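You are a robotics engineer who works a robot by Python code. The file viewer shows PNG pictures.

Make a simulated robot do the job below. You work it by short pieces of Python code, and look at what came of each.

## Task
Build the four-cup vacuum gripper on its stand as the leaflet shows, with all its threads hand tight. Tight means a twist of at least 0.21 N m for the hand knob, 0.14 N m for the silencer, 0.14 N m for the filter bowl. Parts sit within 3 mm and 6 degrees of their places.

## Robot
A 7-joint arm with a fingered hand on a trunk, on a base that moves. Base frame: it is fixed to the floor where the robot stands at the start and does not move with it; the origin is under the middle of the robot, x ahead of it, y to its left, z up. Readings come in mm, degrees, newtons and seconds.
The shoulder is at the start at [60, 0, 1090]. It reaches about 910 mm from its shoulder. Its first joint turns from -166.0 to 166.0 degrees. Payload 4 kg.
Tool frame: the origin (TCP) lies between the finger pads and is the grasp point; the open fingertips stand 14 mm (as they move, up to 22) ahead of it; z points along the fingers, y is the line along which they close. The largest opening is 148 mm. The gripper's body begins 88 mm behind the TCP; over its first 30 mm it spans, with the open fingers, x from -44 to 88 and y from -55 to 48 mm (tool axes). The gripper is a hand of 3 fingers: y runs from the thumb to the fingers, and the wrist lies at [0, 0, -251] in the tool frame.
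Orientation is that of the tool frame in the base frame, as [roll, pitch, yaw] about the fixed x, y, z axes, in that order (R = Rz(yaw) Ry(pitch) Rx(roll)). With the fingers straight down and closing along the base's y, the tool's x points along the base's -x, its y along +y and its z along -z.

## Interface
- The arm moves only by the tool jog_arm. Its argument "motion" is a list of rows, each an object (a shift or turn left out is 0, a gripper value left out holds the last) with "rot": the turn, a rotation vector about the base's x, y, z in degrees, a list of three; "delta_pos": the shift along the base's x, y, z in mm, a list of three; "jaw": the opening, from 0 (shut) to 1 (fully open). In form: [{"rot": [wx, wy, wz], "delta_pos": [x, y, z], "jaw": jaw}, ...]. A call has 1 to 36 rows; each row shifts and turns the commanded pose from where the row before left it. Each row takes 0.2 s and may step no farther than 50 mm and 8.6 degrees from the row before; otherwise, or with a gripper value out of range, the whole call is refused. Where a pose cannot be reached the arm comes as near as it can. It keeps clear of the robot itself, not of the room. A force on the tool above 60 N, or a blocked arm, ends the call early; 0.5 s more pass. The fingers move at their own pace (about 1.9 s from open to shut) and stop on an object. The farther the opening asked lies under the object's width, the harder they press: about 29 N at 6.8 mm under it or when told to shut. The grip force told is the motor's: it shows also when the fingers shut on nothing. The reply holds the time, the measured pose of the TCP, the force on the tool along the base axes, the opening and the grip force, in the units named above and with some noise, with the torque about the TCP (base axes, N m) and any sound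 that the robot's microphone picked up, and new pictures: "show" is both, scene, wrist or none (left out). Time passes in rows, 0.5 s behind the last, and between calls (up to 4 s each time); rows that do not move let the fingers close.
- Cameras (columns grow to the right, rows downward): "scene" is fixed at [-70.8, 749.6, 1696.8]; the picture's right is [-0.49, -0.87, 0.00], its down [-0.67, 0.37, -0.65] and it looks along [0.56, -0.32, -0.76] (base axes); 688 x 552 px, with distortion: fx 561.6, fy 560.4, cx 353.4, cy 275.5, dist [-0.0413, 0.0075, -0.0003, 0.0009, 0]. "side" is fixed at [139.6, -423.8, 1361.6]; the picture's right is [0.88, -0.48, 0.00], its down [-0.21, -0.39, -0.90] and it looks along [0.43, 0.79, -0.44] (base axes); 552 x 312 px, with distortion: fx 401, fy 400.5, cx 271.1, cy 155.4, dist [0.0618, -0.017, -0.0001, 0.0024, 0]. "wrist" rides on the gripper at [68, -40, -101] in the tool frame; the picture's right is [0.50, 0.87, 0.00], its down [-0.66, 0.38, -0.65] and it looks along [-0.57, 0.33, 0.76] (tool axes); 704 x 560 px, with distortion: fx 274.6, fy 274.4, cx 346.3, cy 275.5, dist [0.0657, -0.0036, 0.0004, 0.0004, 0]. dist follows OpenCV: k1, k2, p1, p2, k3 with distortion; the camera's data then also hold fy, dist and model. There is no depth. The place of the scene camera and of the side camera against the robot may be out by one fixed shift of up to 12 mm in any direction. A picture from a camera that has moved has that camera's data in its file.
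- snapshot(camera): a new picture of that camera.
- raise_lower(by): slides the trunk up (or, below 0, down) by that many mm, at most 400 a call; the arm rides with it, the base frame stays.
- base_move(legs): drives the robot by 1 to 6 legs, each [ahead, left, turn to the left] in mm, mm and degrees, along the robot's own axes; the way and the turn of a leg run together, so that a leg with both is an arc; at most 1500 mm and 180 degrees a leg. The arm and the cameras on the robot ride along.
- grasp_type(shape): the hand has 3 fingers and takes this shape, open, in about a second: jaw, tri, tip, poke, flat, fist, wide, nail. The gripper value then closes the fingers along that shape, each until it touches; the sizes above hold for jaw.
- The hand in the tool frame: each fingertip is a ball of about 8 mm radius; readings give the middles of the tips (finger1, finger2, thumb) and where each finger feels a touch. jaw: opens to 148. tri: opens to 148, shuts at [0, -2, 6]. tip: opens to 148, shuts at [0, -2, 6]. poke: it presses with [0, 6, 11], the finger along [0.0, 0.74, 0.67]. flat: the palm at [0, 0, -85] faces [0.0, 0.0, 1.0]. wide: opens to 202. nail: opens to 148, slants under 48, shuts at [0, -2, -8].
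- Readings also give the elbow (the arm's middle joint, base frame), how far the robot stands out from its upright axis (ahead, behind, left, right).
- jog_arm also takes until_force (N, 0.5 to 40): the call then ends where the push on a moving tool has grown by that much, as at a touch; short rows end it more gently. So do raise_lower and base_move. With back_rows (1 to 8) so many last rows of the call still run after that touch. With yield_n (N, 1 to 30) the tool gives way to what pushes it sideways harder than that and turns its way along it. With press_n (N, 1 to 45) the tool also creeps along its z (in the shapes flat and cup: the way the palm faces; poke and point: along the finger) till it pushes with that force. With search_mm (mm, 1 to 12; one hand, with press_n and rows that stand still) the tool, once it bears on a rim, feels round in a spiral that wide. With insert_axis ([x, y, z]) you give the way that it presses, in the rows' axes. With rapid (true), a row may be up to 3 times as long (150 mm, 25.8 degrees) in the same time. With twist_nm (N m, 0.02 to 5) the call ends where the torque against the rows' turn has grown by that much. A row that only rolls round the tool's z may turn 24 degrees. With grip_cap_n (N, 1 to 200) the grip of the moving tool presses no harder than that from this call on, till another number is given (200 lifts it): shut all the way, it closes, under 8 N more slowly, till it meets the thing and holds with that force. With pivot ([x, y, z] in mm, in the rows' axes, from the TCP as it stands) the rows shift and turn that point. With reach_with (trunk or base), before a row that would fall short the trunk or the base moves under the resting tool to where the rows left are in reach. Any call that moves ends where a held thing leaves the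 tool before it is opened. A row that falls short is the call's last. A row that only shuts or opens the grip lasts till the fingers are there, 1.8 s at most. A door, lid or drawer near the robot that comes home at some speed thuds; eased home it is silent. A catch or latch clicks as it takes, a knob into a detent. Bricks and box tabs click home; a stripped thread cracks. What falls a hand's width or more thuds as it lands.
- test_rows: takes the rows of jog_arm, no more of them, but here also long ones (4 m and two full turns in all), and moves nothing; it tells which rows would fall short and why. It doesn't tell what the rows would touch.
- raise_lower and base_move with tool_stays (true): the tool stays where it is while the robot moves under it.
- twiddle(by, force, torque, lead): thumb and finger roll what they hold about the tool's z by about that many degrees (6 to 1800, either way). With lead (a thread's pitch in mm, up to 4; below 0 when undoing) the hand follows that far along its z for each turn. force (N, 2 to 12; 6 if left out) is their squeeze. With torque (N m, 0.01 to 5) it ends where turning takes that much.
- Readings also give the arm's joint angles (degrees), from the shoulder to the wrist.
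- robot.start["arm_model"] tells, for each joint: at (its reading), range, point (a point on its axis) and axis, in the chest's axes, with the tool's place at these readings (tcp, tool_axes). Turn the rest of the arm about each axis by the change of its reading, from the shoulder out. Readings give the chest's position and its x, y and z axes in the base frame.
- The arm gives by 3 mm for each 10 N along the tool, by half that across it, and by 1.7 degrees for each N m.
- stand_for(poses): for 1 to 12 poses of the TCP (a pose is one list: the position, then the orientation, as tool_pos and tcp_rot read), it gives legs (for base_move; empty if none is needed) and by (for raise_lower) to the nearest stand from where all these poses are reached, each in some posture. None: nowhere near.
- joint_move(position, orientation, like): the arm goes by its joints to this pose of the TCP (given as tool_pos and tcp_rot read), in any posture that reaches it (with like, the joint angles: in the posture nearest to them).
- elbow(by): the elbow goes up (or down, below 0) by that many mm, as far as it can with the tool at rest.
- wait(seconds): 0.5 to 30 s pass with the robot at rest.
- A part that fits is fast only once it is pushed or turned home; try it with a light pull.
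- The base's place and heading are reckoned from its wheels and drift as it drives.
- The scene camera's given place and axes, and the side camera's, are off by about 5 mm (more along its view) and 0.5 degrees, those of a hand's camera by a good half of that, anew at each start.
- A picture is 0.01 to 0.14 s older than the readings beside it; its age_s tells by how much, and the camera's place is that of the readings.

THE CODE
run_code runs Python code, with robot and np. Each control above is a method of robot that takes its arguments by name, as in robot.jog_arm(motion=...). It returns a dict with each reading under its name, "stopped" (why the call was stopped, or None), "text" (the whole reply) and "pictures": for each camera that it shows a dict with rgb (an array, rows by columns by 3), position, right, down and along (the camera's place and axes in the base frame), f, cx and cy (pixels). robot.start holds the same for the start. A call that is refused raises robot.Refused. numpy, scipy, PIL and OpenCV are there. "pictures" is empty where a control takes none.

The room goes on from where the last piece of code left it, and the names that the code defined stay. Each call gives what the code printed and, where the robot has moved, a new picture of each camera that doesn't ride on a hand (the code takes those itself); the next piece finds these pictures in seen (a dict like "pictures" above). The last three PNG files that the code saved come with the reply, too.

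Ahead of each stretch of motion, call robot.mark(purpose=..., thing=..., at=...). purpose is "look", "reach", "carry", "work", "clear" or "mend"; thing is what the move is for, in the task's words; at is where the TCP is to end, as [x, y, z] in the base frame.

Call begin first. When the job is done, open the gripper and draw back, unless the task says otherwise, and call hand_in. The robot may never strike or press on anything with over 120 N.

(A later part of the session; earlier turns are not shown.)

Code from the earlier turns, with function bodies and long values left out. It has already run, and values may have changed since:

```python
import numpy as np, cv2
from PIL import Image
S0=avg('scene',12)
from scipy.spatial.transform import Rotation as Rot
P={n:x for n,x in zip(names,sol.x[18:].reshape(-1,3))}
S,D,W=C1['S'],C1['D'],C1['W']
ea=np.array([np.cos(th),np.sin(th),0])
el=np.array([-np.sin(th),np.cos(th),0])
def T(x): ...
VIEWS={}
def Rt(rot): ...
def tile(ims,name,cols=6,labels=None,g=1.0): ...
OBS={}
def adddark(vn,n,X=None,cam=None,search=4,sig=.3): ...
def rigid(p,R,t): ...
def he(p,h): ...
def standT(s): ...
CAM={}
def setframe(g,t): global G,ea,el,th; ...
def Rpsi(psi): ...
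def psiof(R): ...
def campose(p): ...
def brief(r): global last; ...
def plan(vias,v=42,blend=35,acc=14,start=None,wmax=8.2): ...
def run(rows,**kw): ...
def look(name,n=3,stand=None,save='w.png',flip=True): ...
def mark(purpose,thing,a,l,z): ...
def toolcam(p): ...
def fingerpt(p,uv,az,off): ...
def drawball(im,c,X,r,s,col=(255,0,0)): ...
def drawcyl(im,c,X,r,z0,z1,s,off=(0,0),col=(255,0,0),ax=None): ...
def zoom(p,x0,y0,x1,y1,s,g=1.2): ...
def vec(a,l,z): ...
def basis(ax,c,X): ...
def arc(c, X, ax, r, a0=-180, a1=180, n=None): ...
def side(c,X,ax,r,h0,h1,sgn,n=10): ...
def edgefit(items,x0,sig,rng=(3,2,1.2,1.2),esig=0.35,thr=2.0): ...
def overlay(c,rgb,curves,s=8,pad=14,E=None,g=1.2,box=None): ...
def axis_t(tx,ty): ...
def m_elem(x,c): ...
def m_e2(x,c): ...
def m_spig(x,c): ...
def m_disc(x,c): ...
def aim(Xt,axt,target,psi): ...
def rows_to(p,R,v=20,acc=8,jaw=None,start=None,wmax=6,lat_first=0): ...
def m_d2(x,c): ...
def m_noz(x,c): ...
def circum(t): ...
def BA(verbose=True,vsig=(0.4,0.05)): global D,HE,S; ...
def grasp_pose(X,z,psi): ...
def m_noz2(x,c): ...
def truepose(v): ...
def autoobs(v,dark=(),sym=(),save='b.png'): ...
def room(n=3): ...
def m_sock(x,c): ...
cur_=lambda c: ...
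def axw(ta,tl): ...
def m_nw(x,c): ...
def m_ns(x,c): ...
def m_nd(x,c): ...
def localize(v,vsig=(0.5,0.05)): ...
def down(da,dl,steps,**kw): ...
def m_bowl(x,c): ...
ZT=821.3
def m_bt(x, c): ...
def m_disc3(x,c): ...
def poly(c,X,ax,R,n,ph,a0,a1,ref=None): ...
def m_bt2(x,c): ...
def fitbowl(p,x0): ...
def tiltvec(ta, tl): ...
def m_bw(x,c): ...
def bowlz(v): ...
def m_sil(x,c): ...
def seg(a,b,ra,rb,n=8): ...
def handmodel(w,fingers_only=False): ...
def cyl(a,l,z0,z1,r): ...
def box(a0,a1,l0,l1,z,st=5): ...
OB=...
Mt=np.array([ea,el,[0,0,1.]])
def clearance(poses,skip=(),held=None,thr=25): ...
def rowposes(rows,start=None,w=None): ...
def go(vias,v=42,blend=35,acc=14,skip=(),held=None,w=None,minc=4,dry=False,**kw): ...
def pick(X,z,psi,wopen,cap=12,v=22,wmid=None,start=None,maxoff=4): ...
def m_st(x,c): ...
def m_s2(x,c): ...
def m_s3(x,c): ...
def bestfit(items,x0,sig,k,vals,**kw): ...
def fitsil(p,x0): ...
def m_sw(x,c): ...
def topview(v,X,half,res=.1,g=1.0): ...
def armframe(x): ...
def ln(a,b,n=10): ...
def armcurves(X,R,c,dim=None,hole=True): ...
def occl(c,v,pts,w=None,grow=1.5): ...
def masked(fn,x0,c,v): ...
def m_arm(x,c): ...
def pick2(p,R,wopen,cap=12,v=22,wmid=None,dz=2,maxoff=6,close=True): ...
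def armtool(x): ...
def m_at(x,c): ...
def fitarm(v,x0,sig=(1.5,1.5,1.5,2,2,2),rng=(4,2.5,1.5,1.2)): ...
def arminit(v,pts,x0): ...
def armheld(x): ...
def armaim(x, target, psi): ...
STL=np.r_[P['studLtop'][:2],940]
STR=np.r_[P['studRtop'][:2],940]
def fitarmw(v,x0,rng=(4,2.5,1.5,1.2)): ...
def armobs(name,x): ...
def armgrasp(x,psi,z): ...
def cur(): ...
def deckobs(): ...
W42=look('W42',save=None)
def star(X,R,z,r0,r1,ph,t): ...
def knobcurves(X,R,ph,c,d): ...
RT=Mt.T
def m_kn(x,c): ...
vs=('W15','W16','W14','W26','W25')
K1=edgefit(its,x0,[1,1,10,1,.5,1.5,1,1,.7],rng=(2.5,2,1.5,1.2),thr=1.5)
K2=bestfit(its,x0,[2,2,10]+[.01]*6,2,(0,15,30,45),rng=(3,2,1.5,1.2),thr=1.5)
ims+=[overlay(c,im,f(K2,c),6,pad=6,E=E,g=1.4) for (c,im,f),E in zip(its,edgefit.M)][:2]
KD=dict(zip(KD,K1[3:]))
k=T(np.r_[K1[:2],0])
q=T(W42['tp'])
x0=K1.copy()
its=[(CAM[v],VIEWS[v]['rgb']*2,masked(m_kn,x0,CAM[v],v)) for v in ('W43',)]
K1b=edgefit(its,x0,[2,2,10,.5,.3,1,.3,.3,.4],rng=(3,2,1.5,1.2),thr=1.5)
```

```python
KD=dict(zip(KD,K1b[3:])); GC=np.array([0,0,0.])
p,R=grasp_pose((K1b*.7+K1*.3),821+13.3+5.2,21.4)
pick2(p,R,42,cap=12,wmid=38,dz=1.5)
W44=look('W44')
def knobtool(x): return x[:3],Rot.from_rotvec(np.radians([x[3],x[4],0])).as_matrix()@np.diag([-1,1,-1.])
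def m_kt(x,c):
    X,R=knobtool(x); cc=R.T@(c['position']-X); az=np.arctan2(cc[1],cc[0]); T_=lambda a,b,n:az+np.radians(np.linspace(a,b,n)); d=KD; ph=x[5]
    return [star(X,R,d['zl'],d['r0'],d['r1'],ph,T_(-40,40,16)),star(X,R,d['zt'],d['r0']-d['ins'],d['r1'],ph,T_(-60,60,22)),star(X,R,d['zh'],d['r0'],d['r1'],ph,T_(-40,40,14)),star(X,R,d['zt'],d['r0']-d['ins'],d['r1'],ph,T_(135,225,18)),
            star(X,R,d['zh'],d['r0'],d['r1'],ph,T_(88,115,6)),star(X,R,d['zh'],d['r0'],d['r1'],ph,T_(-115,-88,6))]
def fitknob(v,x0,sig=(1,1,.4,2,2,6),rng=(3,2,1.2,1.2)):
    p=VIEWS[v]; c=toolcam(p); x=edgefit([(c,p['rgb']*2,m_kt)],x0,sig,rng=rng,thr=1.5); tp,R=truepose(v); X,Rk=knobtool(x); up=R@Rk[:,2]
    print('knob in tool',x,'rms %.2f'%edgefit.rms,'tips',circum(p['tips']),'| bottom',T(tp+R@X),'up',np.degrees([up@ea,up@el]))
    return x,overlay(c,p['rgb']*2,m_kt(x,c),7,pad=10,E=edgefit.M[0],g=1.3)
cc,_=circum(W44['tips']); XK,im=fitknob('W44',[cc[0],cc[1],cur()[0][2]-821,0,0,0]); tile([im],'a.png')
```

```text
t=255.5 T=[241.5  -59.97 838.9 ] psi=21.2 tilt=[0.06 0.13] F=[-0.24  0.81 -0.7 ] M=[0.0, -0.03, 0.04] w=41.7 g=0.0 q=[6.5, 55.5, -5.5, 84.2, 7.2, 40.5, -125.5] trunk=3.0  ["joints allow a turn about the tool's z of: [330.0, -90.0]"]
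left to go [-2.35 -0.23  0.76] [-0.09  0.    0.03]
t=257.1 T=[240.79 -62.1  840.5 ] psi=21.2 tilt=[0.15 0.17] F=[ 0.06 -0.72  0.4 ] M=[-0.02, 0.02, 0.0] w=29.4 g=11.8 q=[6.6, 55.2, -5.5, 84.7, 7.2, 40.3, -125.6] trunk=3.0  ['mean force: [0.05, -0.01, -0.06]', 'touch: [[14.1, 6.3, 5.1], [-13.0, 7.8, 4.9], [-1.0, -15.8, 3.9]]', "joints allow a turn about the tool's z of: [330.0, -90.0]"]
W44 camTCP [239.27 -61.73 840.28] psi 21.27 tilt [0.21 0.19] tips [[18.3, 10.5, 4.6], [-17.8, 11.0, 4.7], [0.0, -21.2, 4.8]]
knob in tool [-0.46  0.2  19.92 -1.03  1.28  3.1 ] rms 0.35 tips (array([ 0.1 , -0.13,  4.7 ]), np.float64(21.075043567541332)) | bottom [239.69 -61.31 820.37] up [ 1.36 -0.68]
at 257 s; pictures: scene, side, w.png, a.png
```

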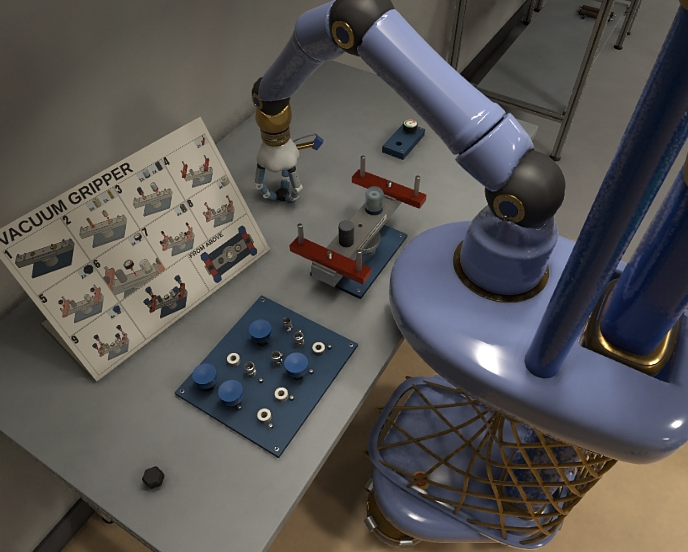

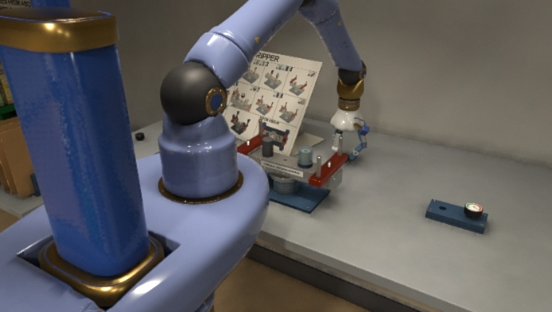

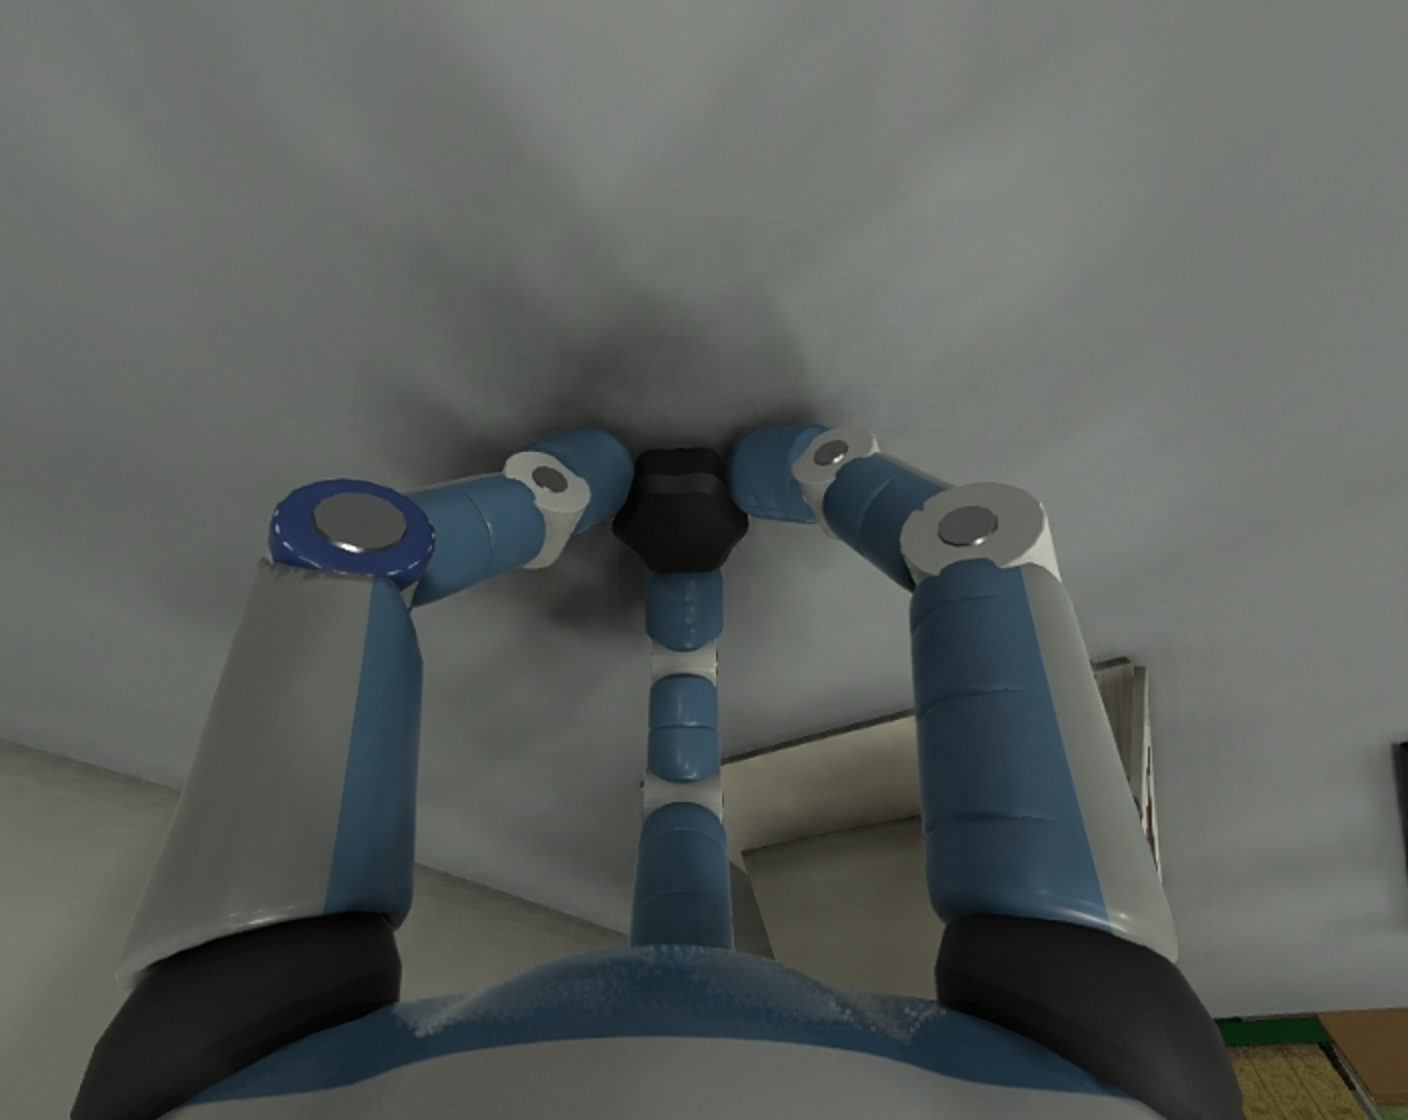

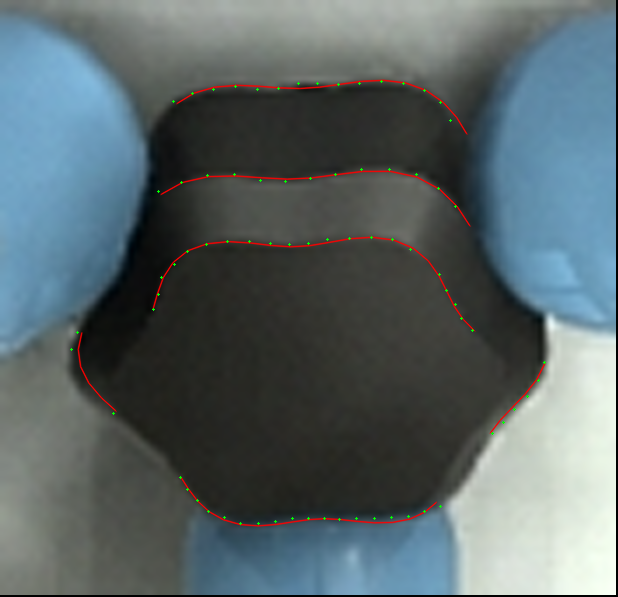

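```python
del OB['knob1']; q=T(W44['tp']); s=T(STR); HK=np.array([[0,0,8,15.]])
mark('carry','hand knob',s[0],s[1],955)
go([(q[0]-3,q[1]-2,930,19),(95,-110,1025,5),(s[0]+5,s[1],1020,0),(s[0],s[1],968,0)],blend=[45,50,35],held=HK,w=26)
W45=look('W45'); autoobs('W45',['ps2','ts1'],[]); localize('W45')
XK,im=fitknob('W45',XK); tile([im],'a.png'); print('stud',s)
```

```text
12 rows; clearance {'studR': (5.0, 35), 'armRfar': (19.5, 24), 'armRnear': (19.9, 35), 'armR': (16.6, 35)}
t=259.9 T=[  -2.44 -112.59  967.  ] psi=0.2 tilt=[-0.1 -0.4] F=[-0.12  0.41 -0.6 ] M=[-0.02, -0.03, 0.02] w=28.6 g=11.6 q=[11.2, 13.7, -16.4, 134.6, 6.4, 32.3, -121.8] trunk=3.0  ['touch: [[12.6, 5.2, 3.9], [-10.9, 6.8, 4.1], [-0.3, -14.9, 5.3]]', "joints allow a turn about the tool's z of: [350.0, -120.0]"]
W45 camTCP [  -2.98 -111.91  966.69] psi 0.13 tilt [-0.07 -0.34] tips [[16.0, 7.5, 3.8], [-16.2, 9.5, 4.2], [-0.9, -19.5, 5.5]]
loc W45 [-0.37 -0.32 -0.17 -0.02  0.01  0.02] max res 0.3
knob in tool [-0.51 -0.74 20.02 -0.47  1.12 25.25] rms 0.32 tips (array([-0.68, -0.85,  4.5 ]), np.float64(18.653058091987358)) | bottom [  -3.01 -112.87  946.47] up [ 1.2  -0.11]
stud [  -1.74 -114.97  940.  ]
at 260 s; pictures: scene, side, w.png, b.png, a.png
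```

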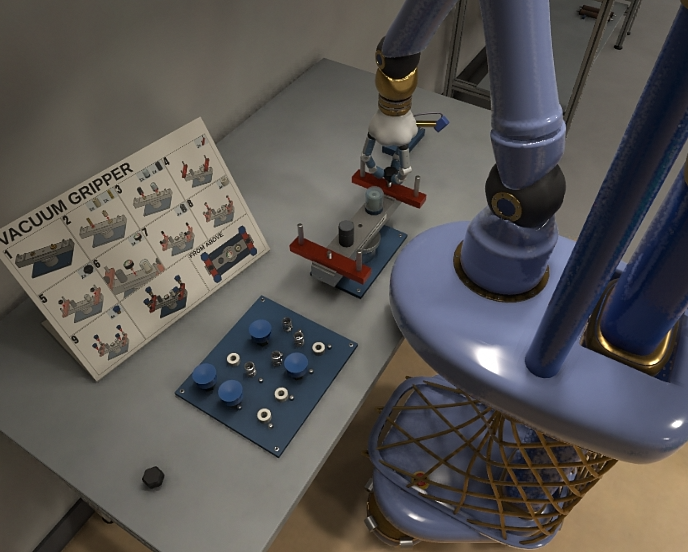

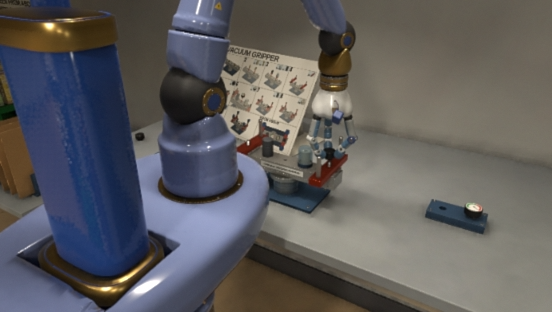

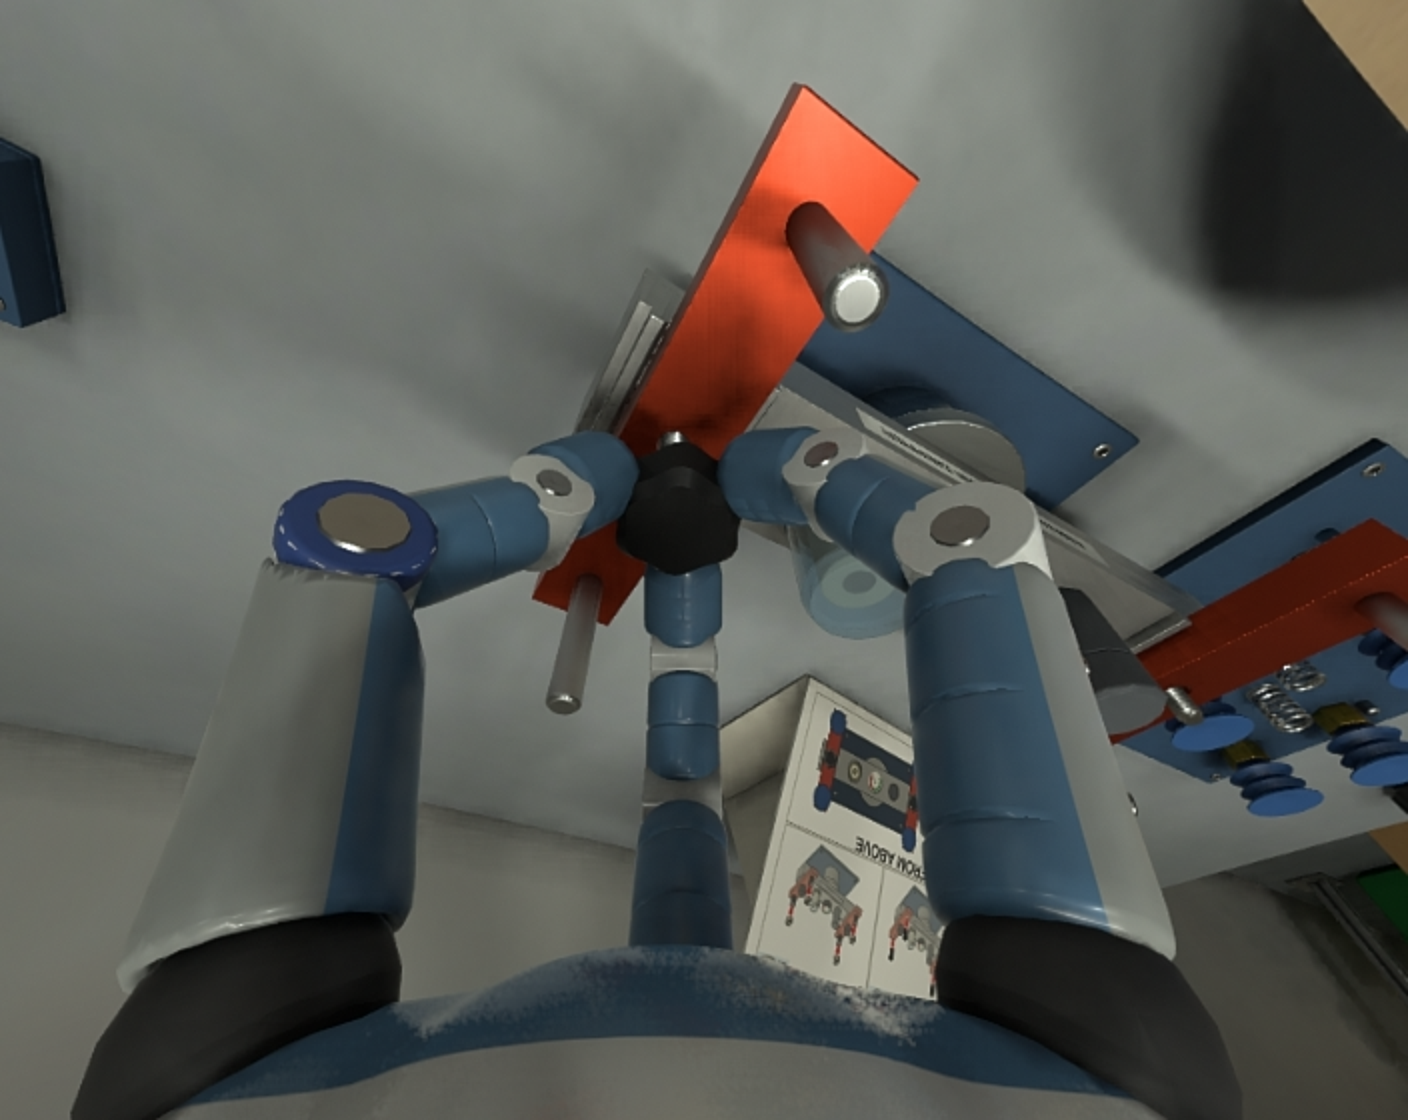

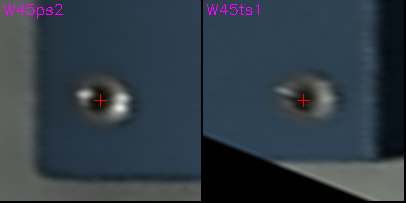

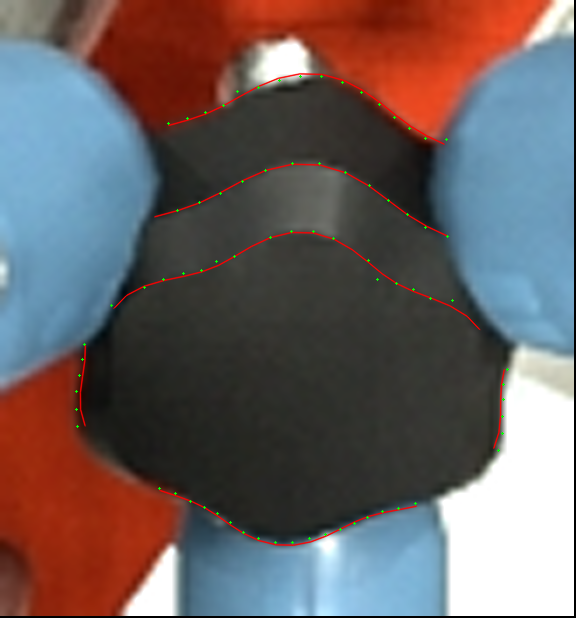

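```python
import inspect
print(STR, STL, XK)
r=down(1.27,-2.1,[2.0,2.0])
p=look('W46'); localize('W45'); 
print([k for k in OBS if k[0]=='W45'])
```

```text
[669.96 228.56 940.  ] [559.58 429.92 940.  ] [-0.51 -0.74 20.02 -0.47  1.12 25.25]
t=260.8 T=[   0.6  -113.92  964.5 ] psi=0.2 tilt=[-0.1 -0.4] F=[-0.03  0.36 -0.6 ] M=[-0.04, 0.01, 0.0] w=28.6 g=12.1 q=[11.4, 14.5, -16.3, 134.2, 6.8, 32.0, -122.2] trunk=3.0  ['touch: [[11.1, 4.7, 3.7], [-11.0, 7.5, 4.4], [-0.3, -14.8, 4.6]]', "joints allow a turn about the tool's z of: [350.0, -120.0]"]
W46 camTCP [  -1.18 -113.35  964.35] psi 0.21 tilt [-0.1  -0.48] tips [[16.0, 7.5, 3.8], [-16.2, 9.5, 4.2], [-0.9, -19.5, 5.5]]
loc W45 [-0.37 -0.32 -0.17 -0.02  0.01  0.02] max res 0.3
[('W45', 'ps2'), ('W45', 'ts1')]
at 261 s; pictures: scene, side, w.png
```

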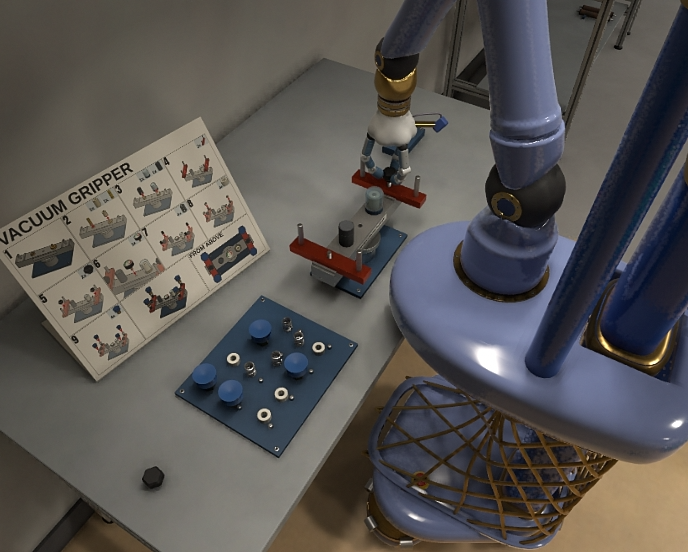

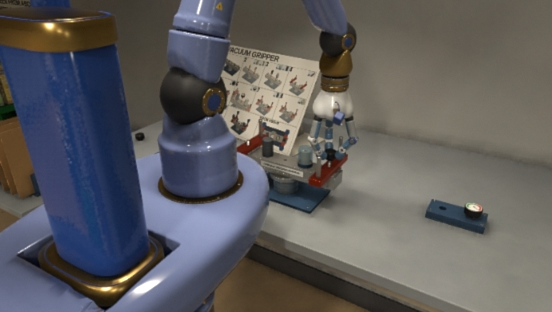

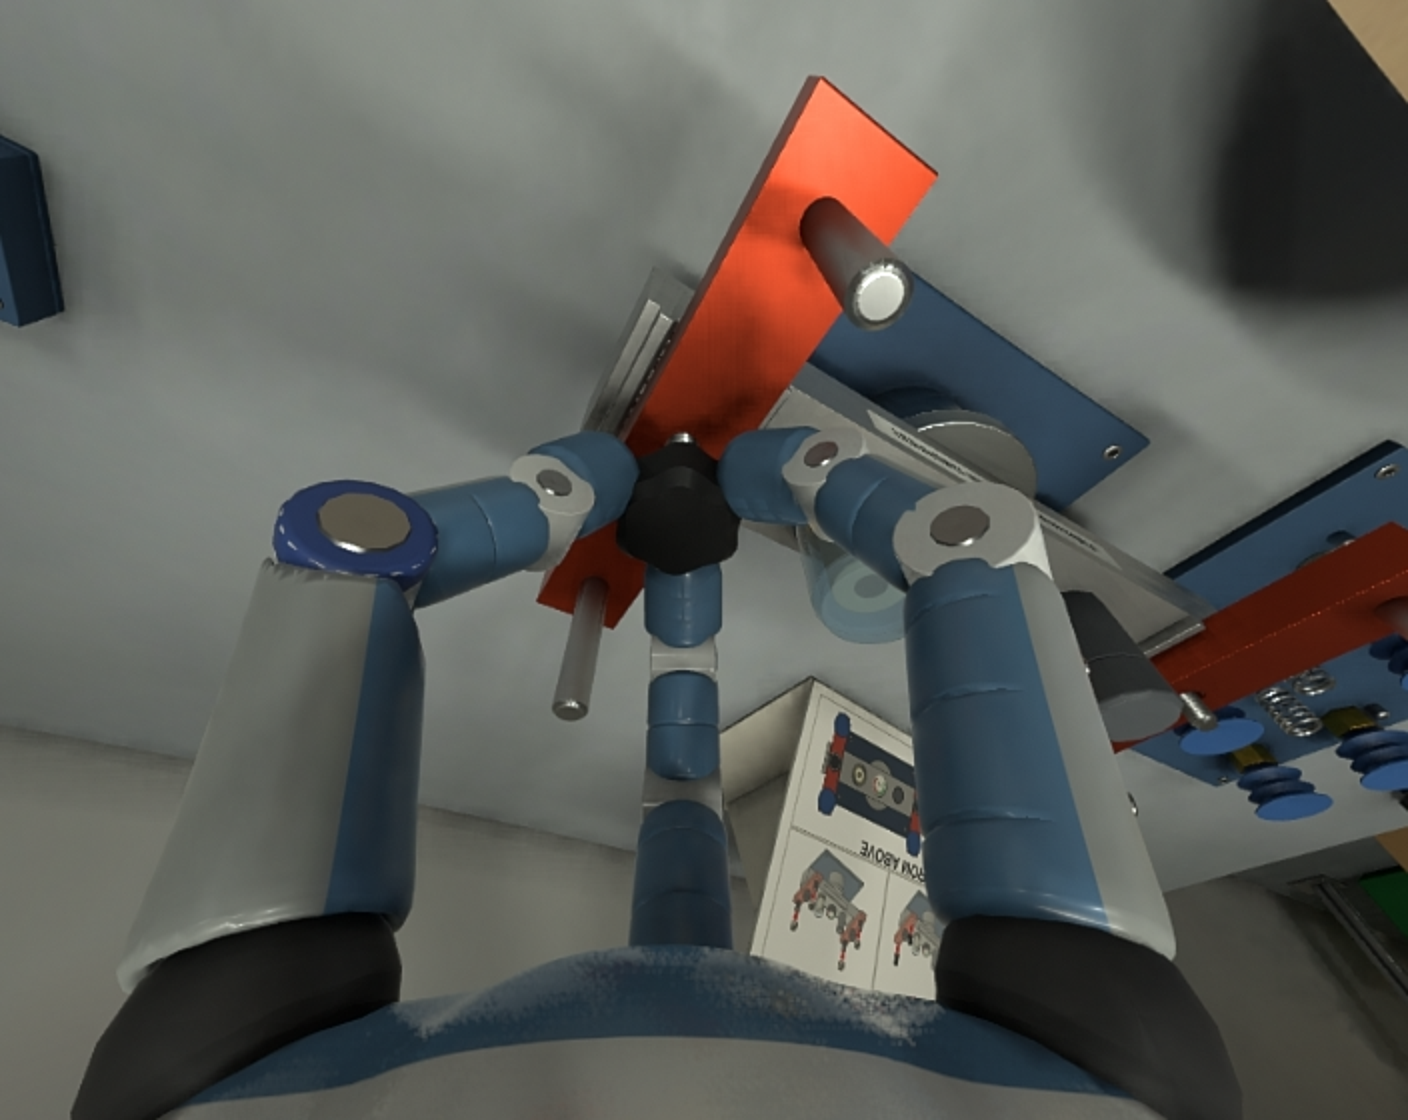

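```python
autoobs('W46',dark=['ps2','ts1'],save='b.png'); localize('W46')
x,im=fitknob('W46',XK); im.save('a.png') if hasattr(im,'save') else Image.fromarray(im).save('a.png')
print('stud',T(STR))
```

```text
loc W46 [ 0.05 -0.2  -0.05 -0.01  0.    0.  ] max res 0.5
knob in tool [-0.5  -0.89 19.95 -0.18  0.96 25.27] rms 0.31 tips (array([-0.68, -0.85,  4.5 ]), np.float64(18.653058091987358)) | bottom [  -0.78 -114.61  944.34] up [1.07 0.31]
stud [  -1.74 -114.97  940.  ]
at 261 s; pictures: b.png, a.png
```

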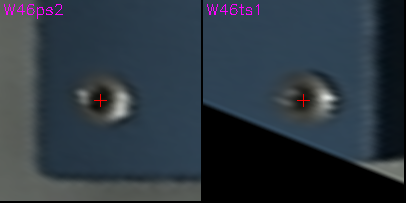

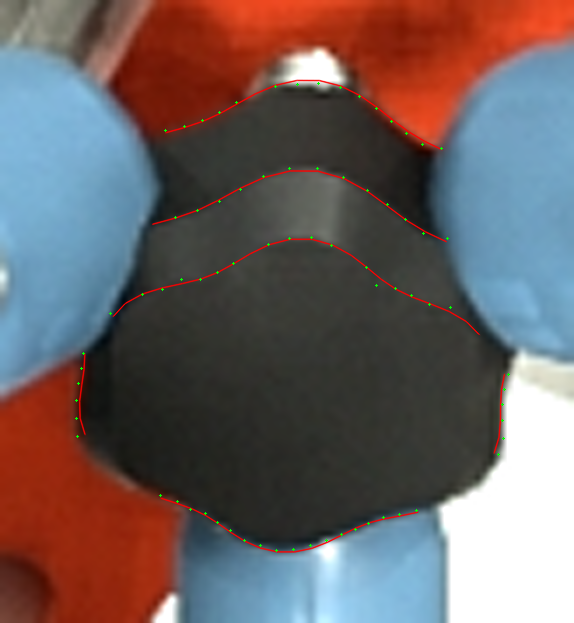

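```python
XK=x
mark('carry','hand knob',-1.7,-115,953)
r=down(-0.85,-0.35,[2.0,2.5,2.5,2,1.5,1.5,1.5,1.5,1.5],until_force=4)
p=look('W47'); autoobs('W47',dark=['ps2','ts1'],save=None); localize('W47')
x,im=fitknob('W47',XK); im.save('a.png')
```

```text
t=262.2 T=[  -1.43 -115.54  958.1 ] psi=0.2 tilt=[-0.1 -0.4] F=[-0.41  0.91 -0.7 ] M=[-0.01, 0.02, -0.07] w=28.1 g=11.9 q=[12.0, 15.5, -15.9, 134.4, 7.4, 30.9, -123.0] trunk=2.0 stopped in row 5: the force on the tool changed by as much as was asked; the commanded pose now lies on the row's line, as far along as the tool got ['touch: [[13.1, 5.6, 4.7], [-10.9, 7.6, 3.5], [-0.8, -15.1, 4.9]]', "joints allow a turn about the tool's z of: [350.0, -120.0]", "stopped in row 5: the force on the tool changed by as much as was asked; the commanded pose now lies on the row's line, as far along as the tool got"]
W47 camTCP [  -1.47 -114.46  957.81] psi 0.22 tilt [-0.18 -0.39] tips [[16.0, 9.2, 4.2], [-16.2, 9.5, 4.2], [-0.9, -19.5, 5.5]]
loc W47 [ 0.25  0.26 -0.54 -0.01 -0.03 -0.24] max res 6.5
knob in tool [-0.72 -0.16 20.27 -0.98  0.97 24.75] rms 0.36 tips (array([-0.19, -0.59,  4.63]), np.float64(18.922467445589405)) | bottom [  -0.26 -115.    937.01] up [ 1.13 -0.56]
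Traceback (most recent call last):
  File "code86", line 5, in <module>
    x,im=fitknob('W47',XK); im.save('a.png')
                            ^^^^^^^
AttributeError: 'numpy.ndarray' object has no attribute 'save'. Did you mean: 'ravel'?
at 262 s; pictures: scene, side, w.png
```

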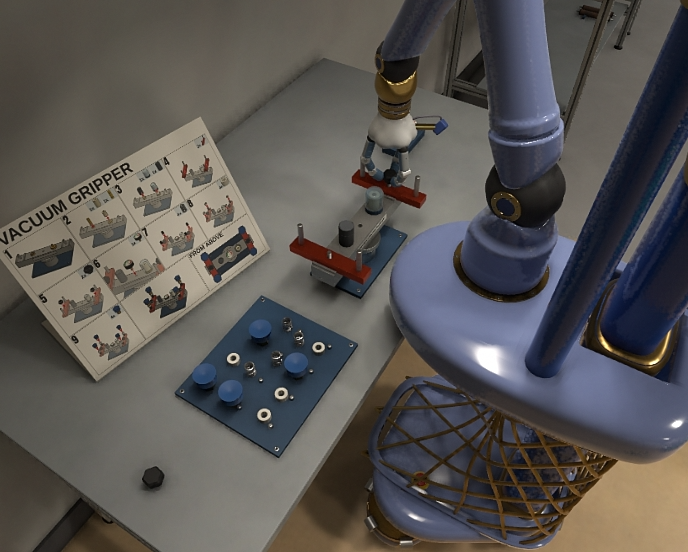

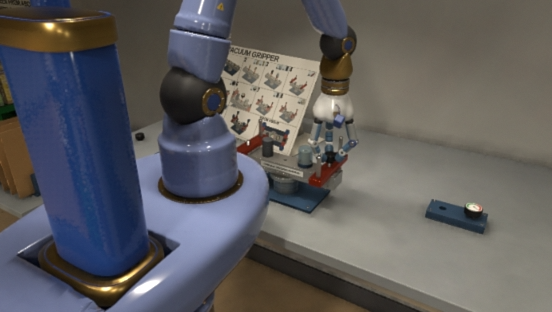

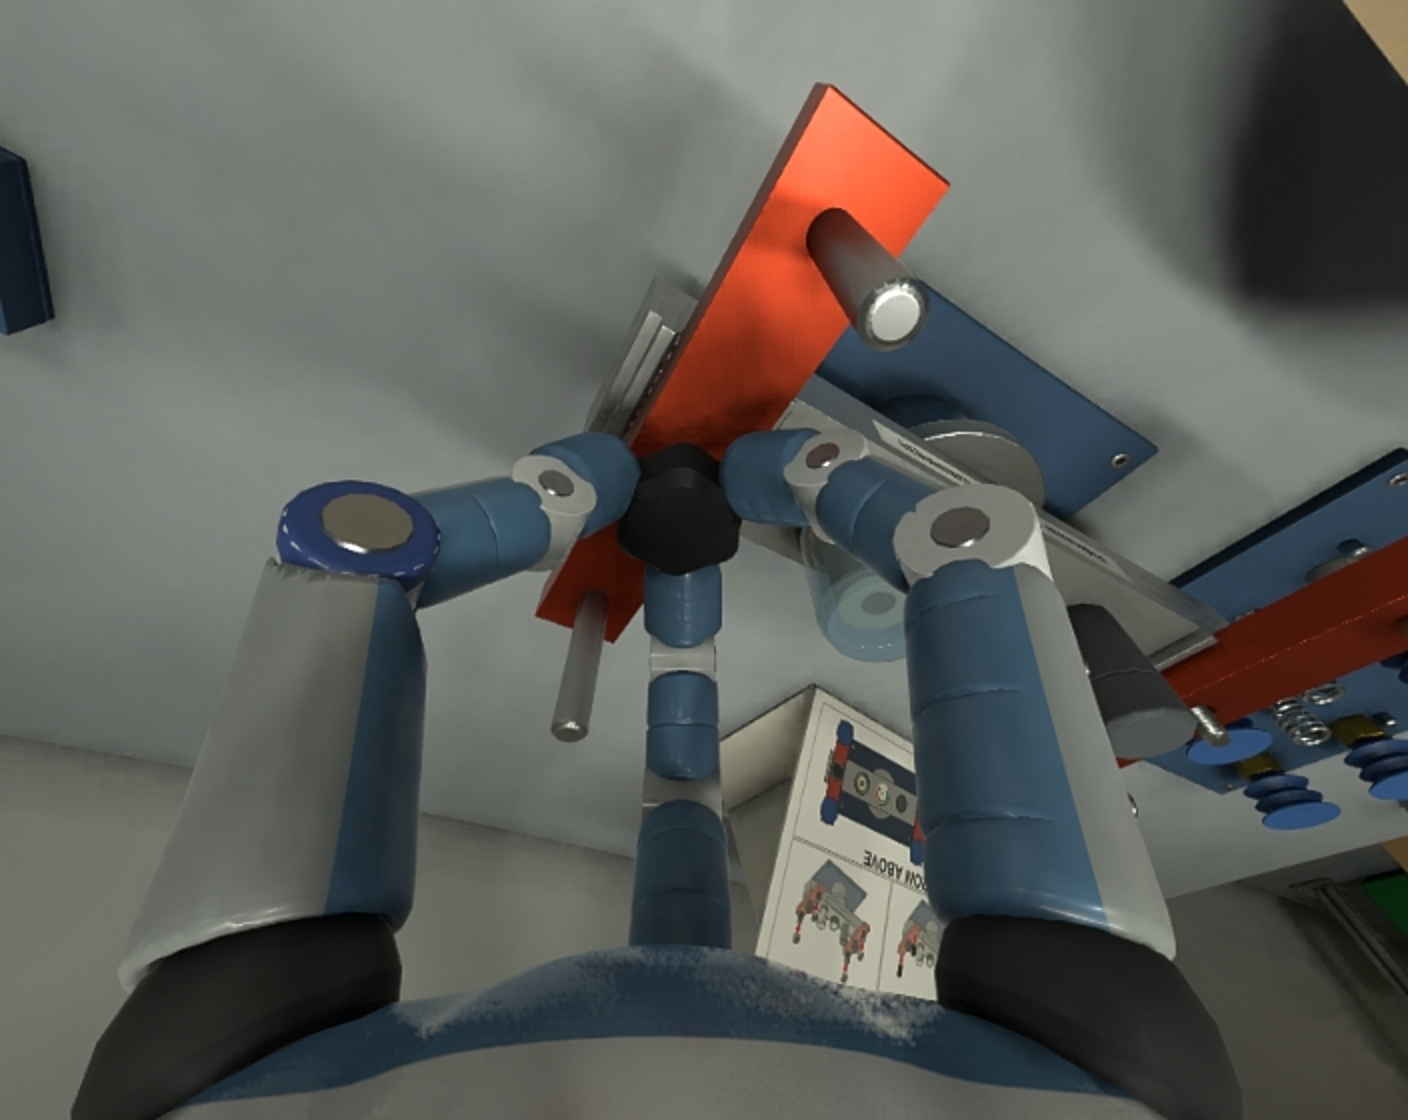

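```python
del OBS[('W47','ts1')]; localize('W47'); x,im=fitknob('W47',XK)
r=down(0,0,[1,1,1,1,1,1,1],until_force=3)
p=look('W48'); autoobs('W48',dark=['ps2'],save=None); localize('W48')
x,im=fitknob('W48',x); Image.fromarray(im).save('a.png')
```

```text
loc W47 [ 0.02 -0.02 -0.03 -0.   -0.   -0.  ] max res 0.0
knob in tool [-0.72 -0.16 20.27 -0.98  0.97 24.75] rms 0.36 tips (array([-0.19, -0.59,  4.63]), np.float64(18.922467445589405)) | bottom [  -0.8  -114.8   937.51] up [ 1.15 -0.58]
t=264.3 T=[  -1.57 -114.33  953.4 ] psi=0.2 tilt=[-0.1 -0.4] F=[0.8 2.3 1.9] M=[0.01, 0.02, -0.02] w=27.6 g=11.9 q=[12.4, 16.4, -15.5, 134.6, 8.0, 29.8, -123.5] trunk=2.0 stopped in row 7: the force on the tool changed by as much as was asked; the commanded pose now lies on the row's line, as far along as the tool got ['touch: [[11.4, 6.1, 5.2], [-10.7, 6.9, 5.0], [-0.5, -13.4, 5.3]]', "joints allow a turn about the tool's z of: [350.0, -120.0]", "stopped in row 7: the force on the tool changed by as much as was asked; the commanded pose now lies on the row's line, as far along as the tool got"]
W48 camTCP [  -1.71 -115.42  953.2 ] psi 0.13 tilt [-0.13 -0.35] tips [[16.0, 9.2, 4.2], [-16.2, 9.5, 4.2], [0.0, -19.3, 4.9]]
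loc W48 [-0.12 -0.15 -0.1  -0.01  0.    0.01] max res 0.2
knob in tool [-0.84  0.1  20.27 -0.08  0.83 24.71] rms 0.34 tips (array([-0.19, -0.45,  4.43]), np.float64(18.849605072921715)) | bottom [  -1.12 -115.52  932.82] up [0.97 0.28]
at 264 s; pictures: scene, side, w.png, a.png
```

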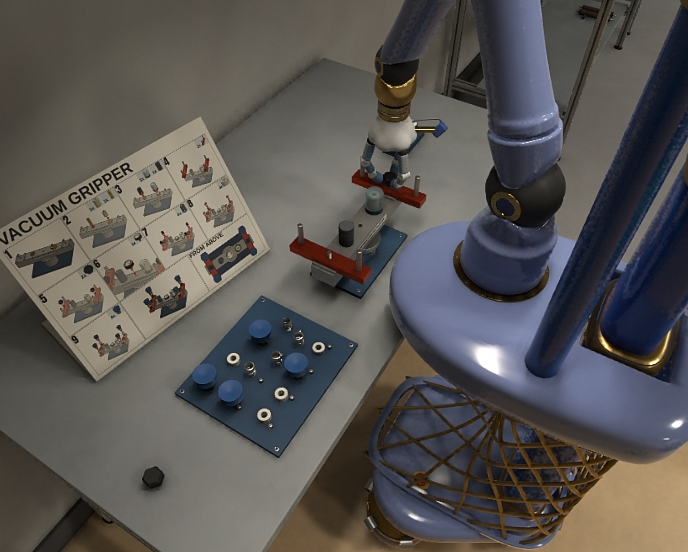

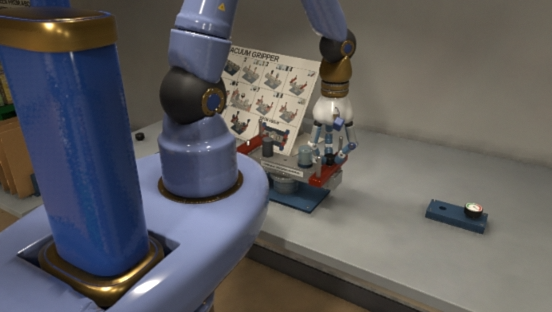

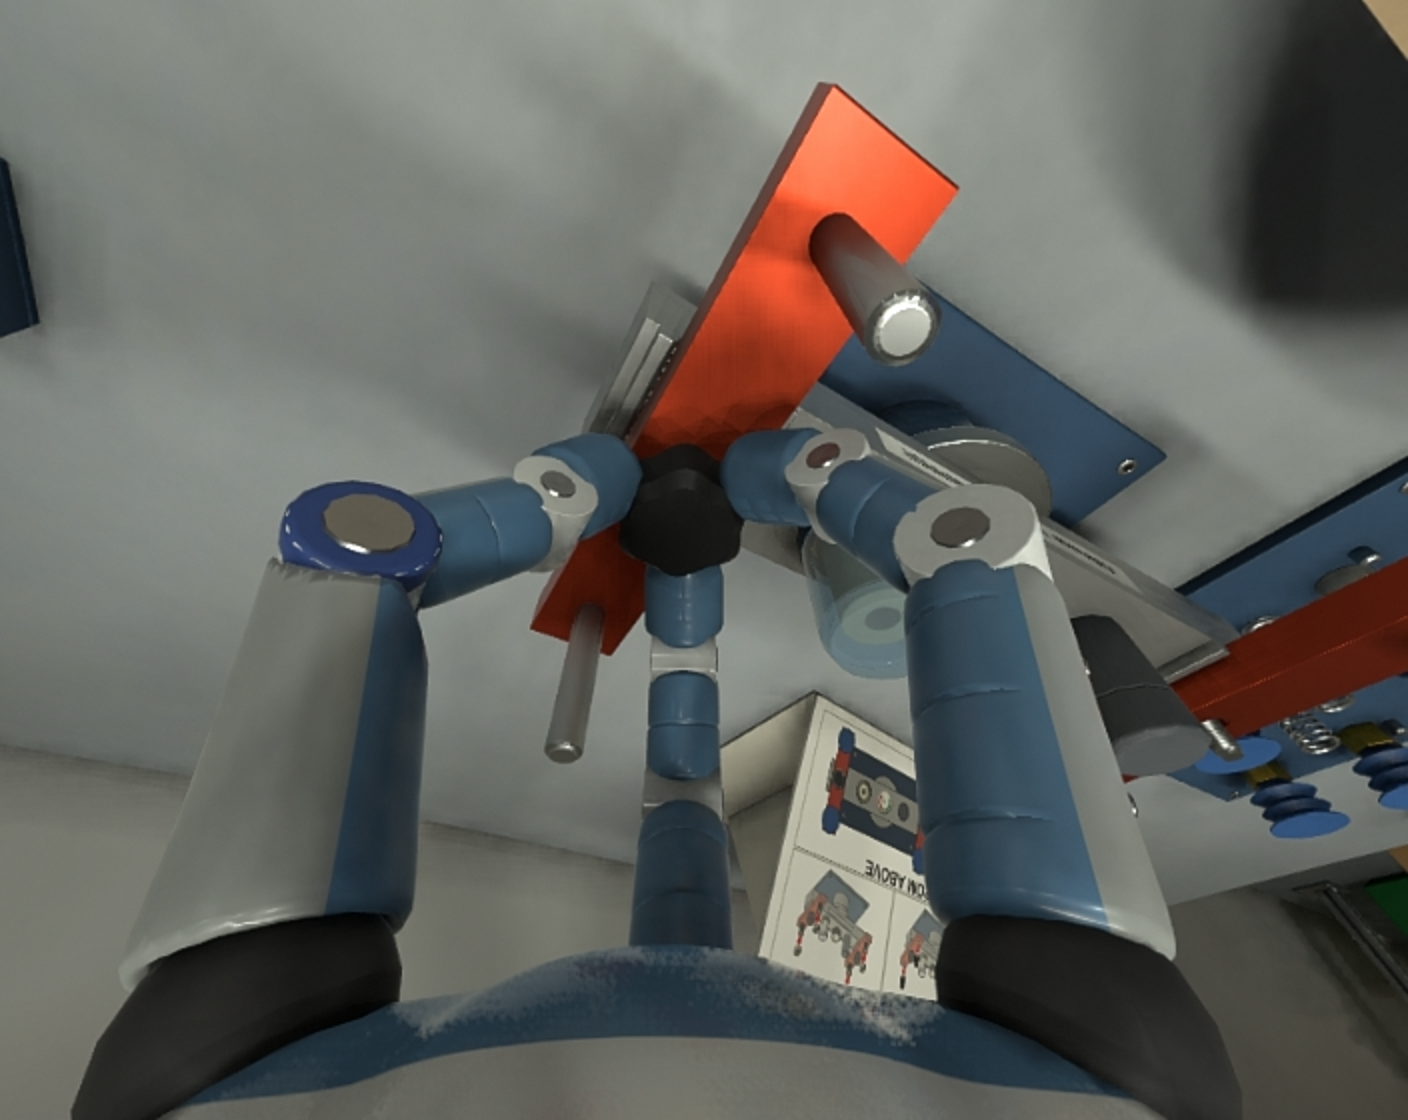

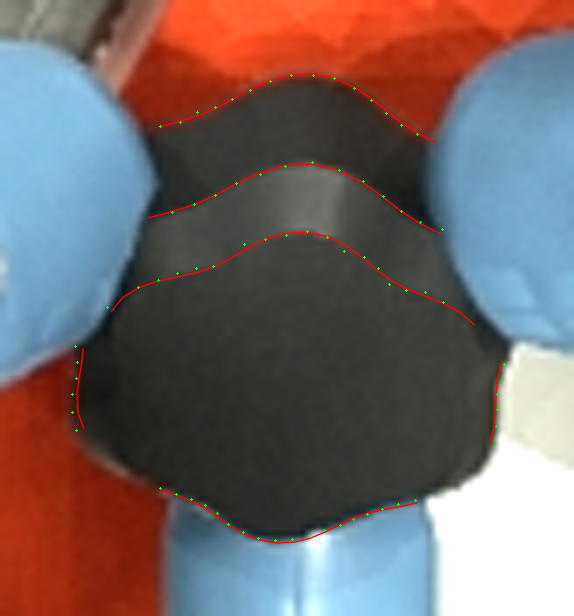

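```python
am=robot.start['arm_model']; print(am if not isinstance(am,dict) else {k:(v if k!='joints' else [j['range'] for j in v]) for k,v in am.items()})
def rollrows(ang,v=18,acc=7,lead=1.5,d=(0,0,0),ax=None):
    L=abs(ang); n=1
    while True:
        k=np.arange(n); st=np.minimum(v,acc*np.minimum(k+.8,n-k-.2))
        if st.sum()>=L: break
        n+=1
    st=st*L/st.sum()*np.sign(ang); ax=np.array([0,0,1.]) if ax is None else ax
    rows=[{'rot':(ax*s).round(3).tolist()} for s in st]
    if lead:
        for r_,s in zip(rows,st): r_['delta_pos']=[0,0,round(s*lead/360,3)]
    return rows
rows=rollrows(-300); print(len(rows)); print(robot.test_rows(motion=rows)['text'])
for psi_end in (-300,):
    print(clearance(rowposes(rows,w=28),('studR',),None))
```

```text
{'at': [-33.08, -4.35, -34.22, 110.03, -2.56, 73.57, -90.35], 'range': [[-164.0, 164.0], [-84.0, 118.0], [-147.0, 147.0], [2.0, 147.0], [-164.0, 164.0], [-115.0, 115.0], [-172.0, 172.0]], 'point': [[60.0, -0.1, -161.7], [60.0, -0.1, 0.2], [53.6, -4.3, 100.9], [75.0, -14.8, 338.1], [184.6, -17.1, 343.9], [395.5, -18.4, 281.7], [395.5, -18.4, 211.7]], 'axis': [[0.0, 0.0001, -1.0], [-0.5458, 0.8379, 0.0], [-0.0636, -0.0415, 0.9971], [0.0186, 0.9989, 0.0427], [0.9592, -0.0058, -0.2826], [0.006, 1.0, -0.0001], [0.0002, -0.0001, -1.0]], 'slides': [False, False, False, False, False, False, False], 'tcp': [395.6, -18.4, 31.0], 'tool_axes': [[-1.0, -0.0001, -0.0002], [-0.0001, 1.0, -0.0001], [0.0002, -0.0001, -1.0]]}
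19
every row is in reach
fingertips at the last pose, as now bent (base frame): [[661.0, 212.0, 946.0], [662.0, 244.0, 947.0], [690.0, 228.0, 946.0]]
{'beam': (21.3, 53), 'bowl': (-2.5, 56), 'armRfar': (1.4, 7), 'armRnear': (0.4, 38), 'armR': (9.0, 47)}
at 264 s; pictures: scene, side
```

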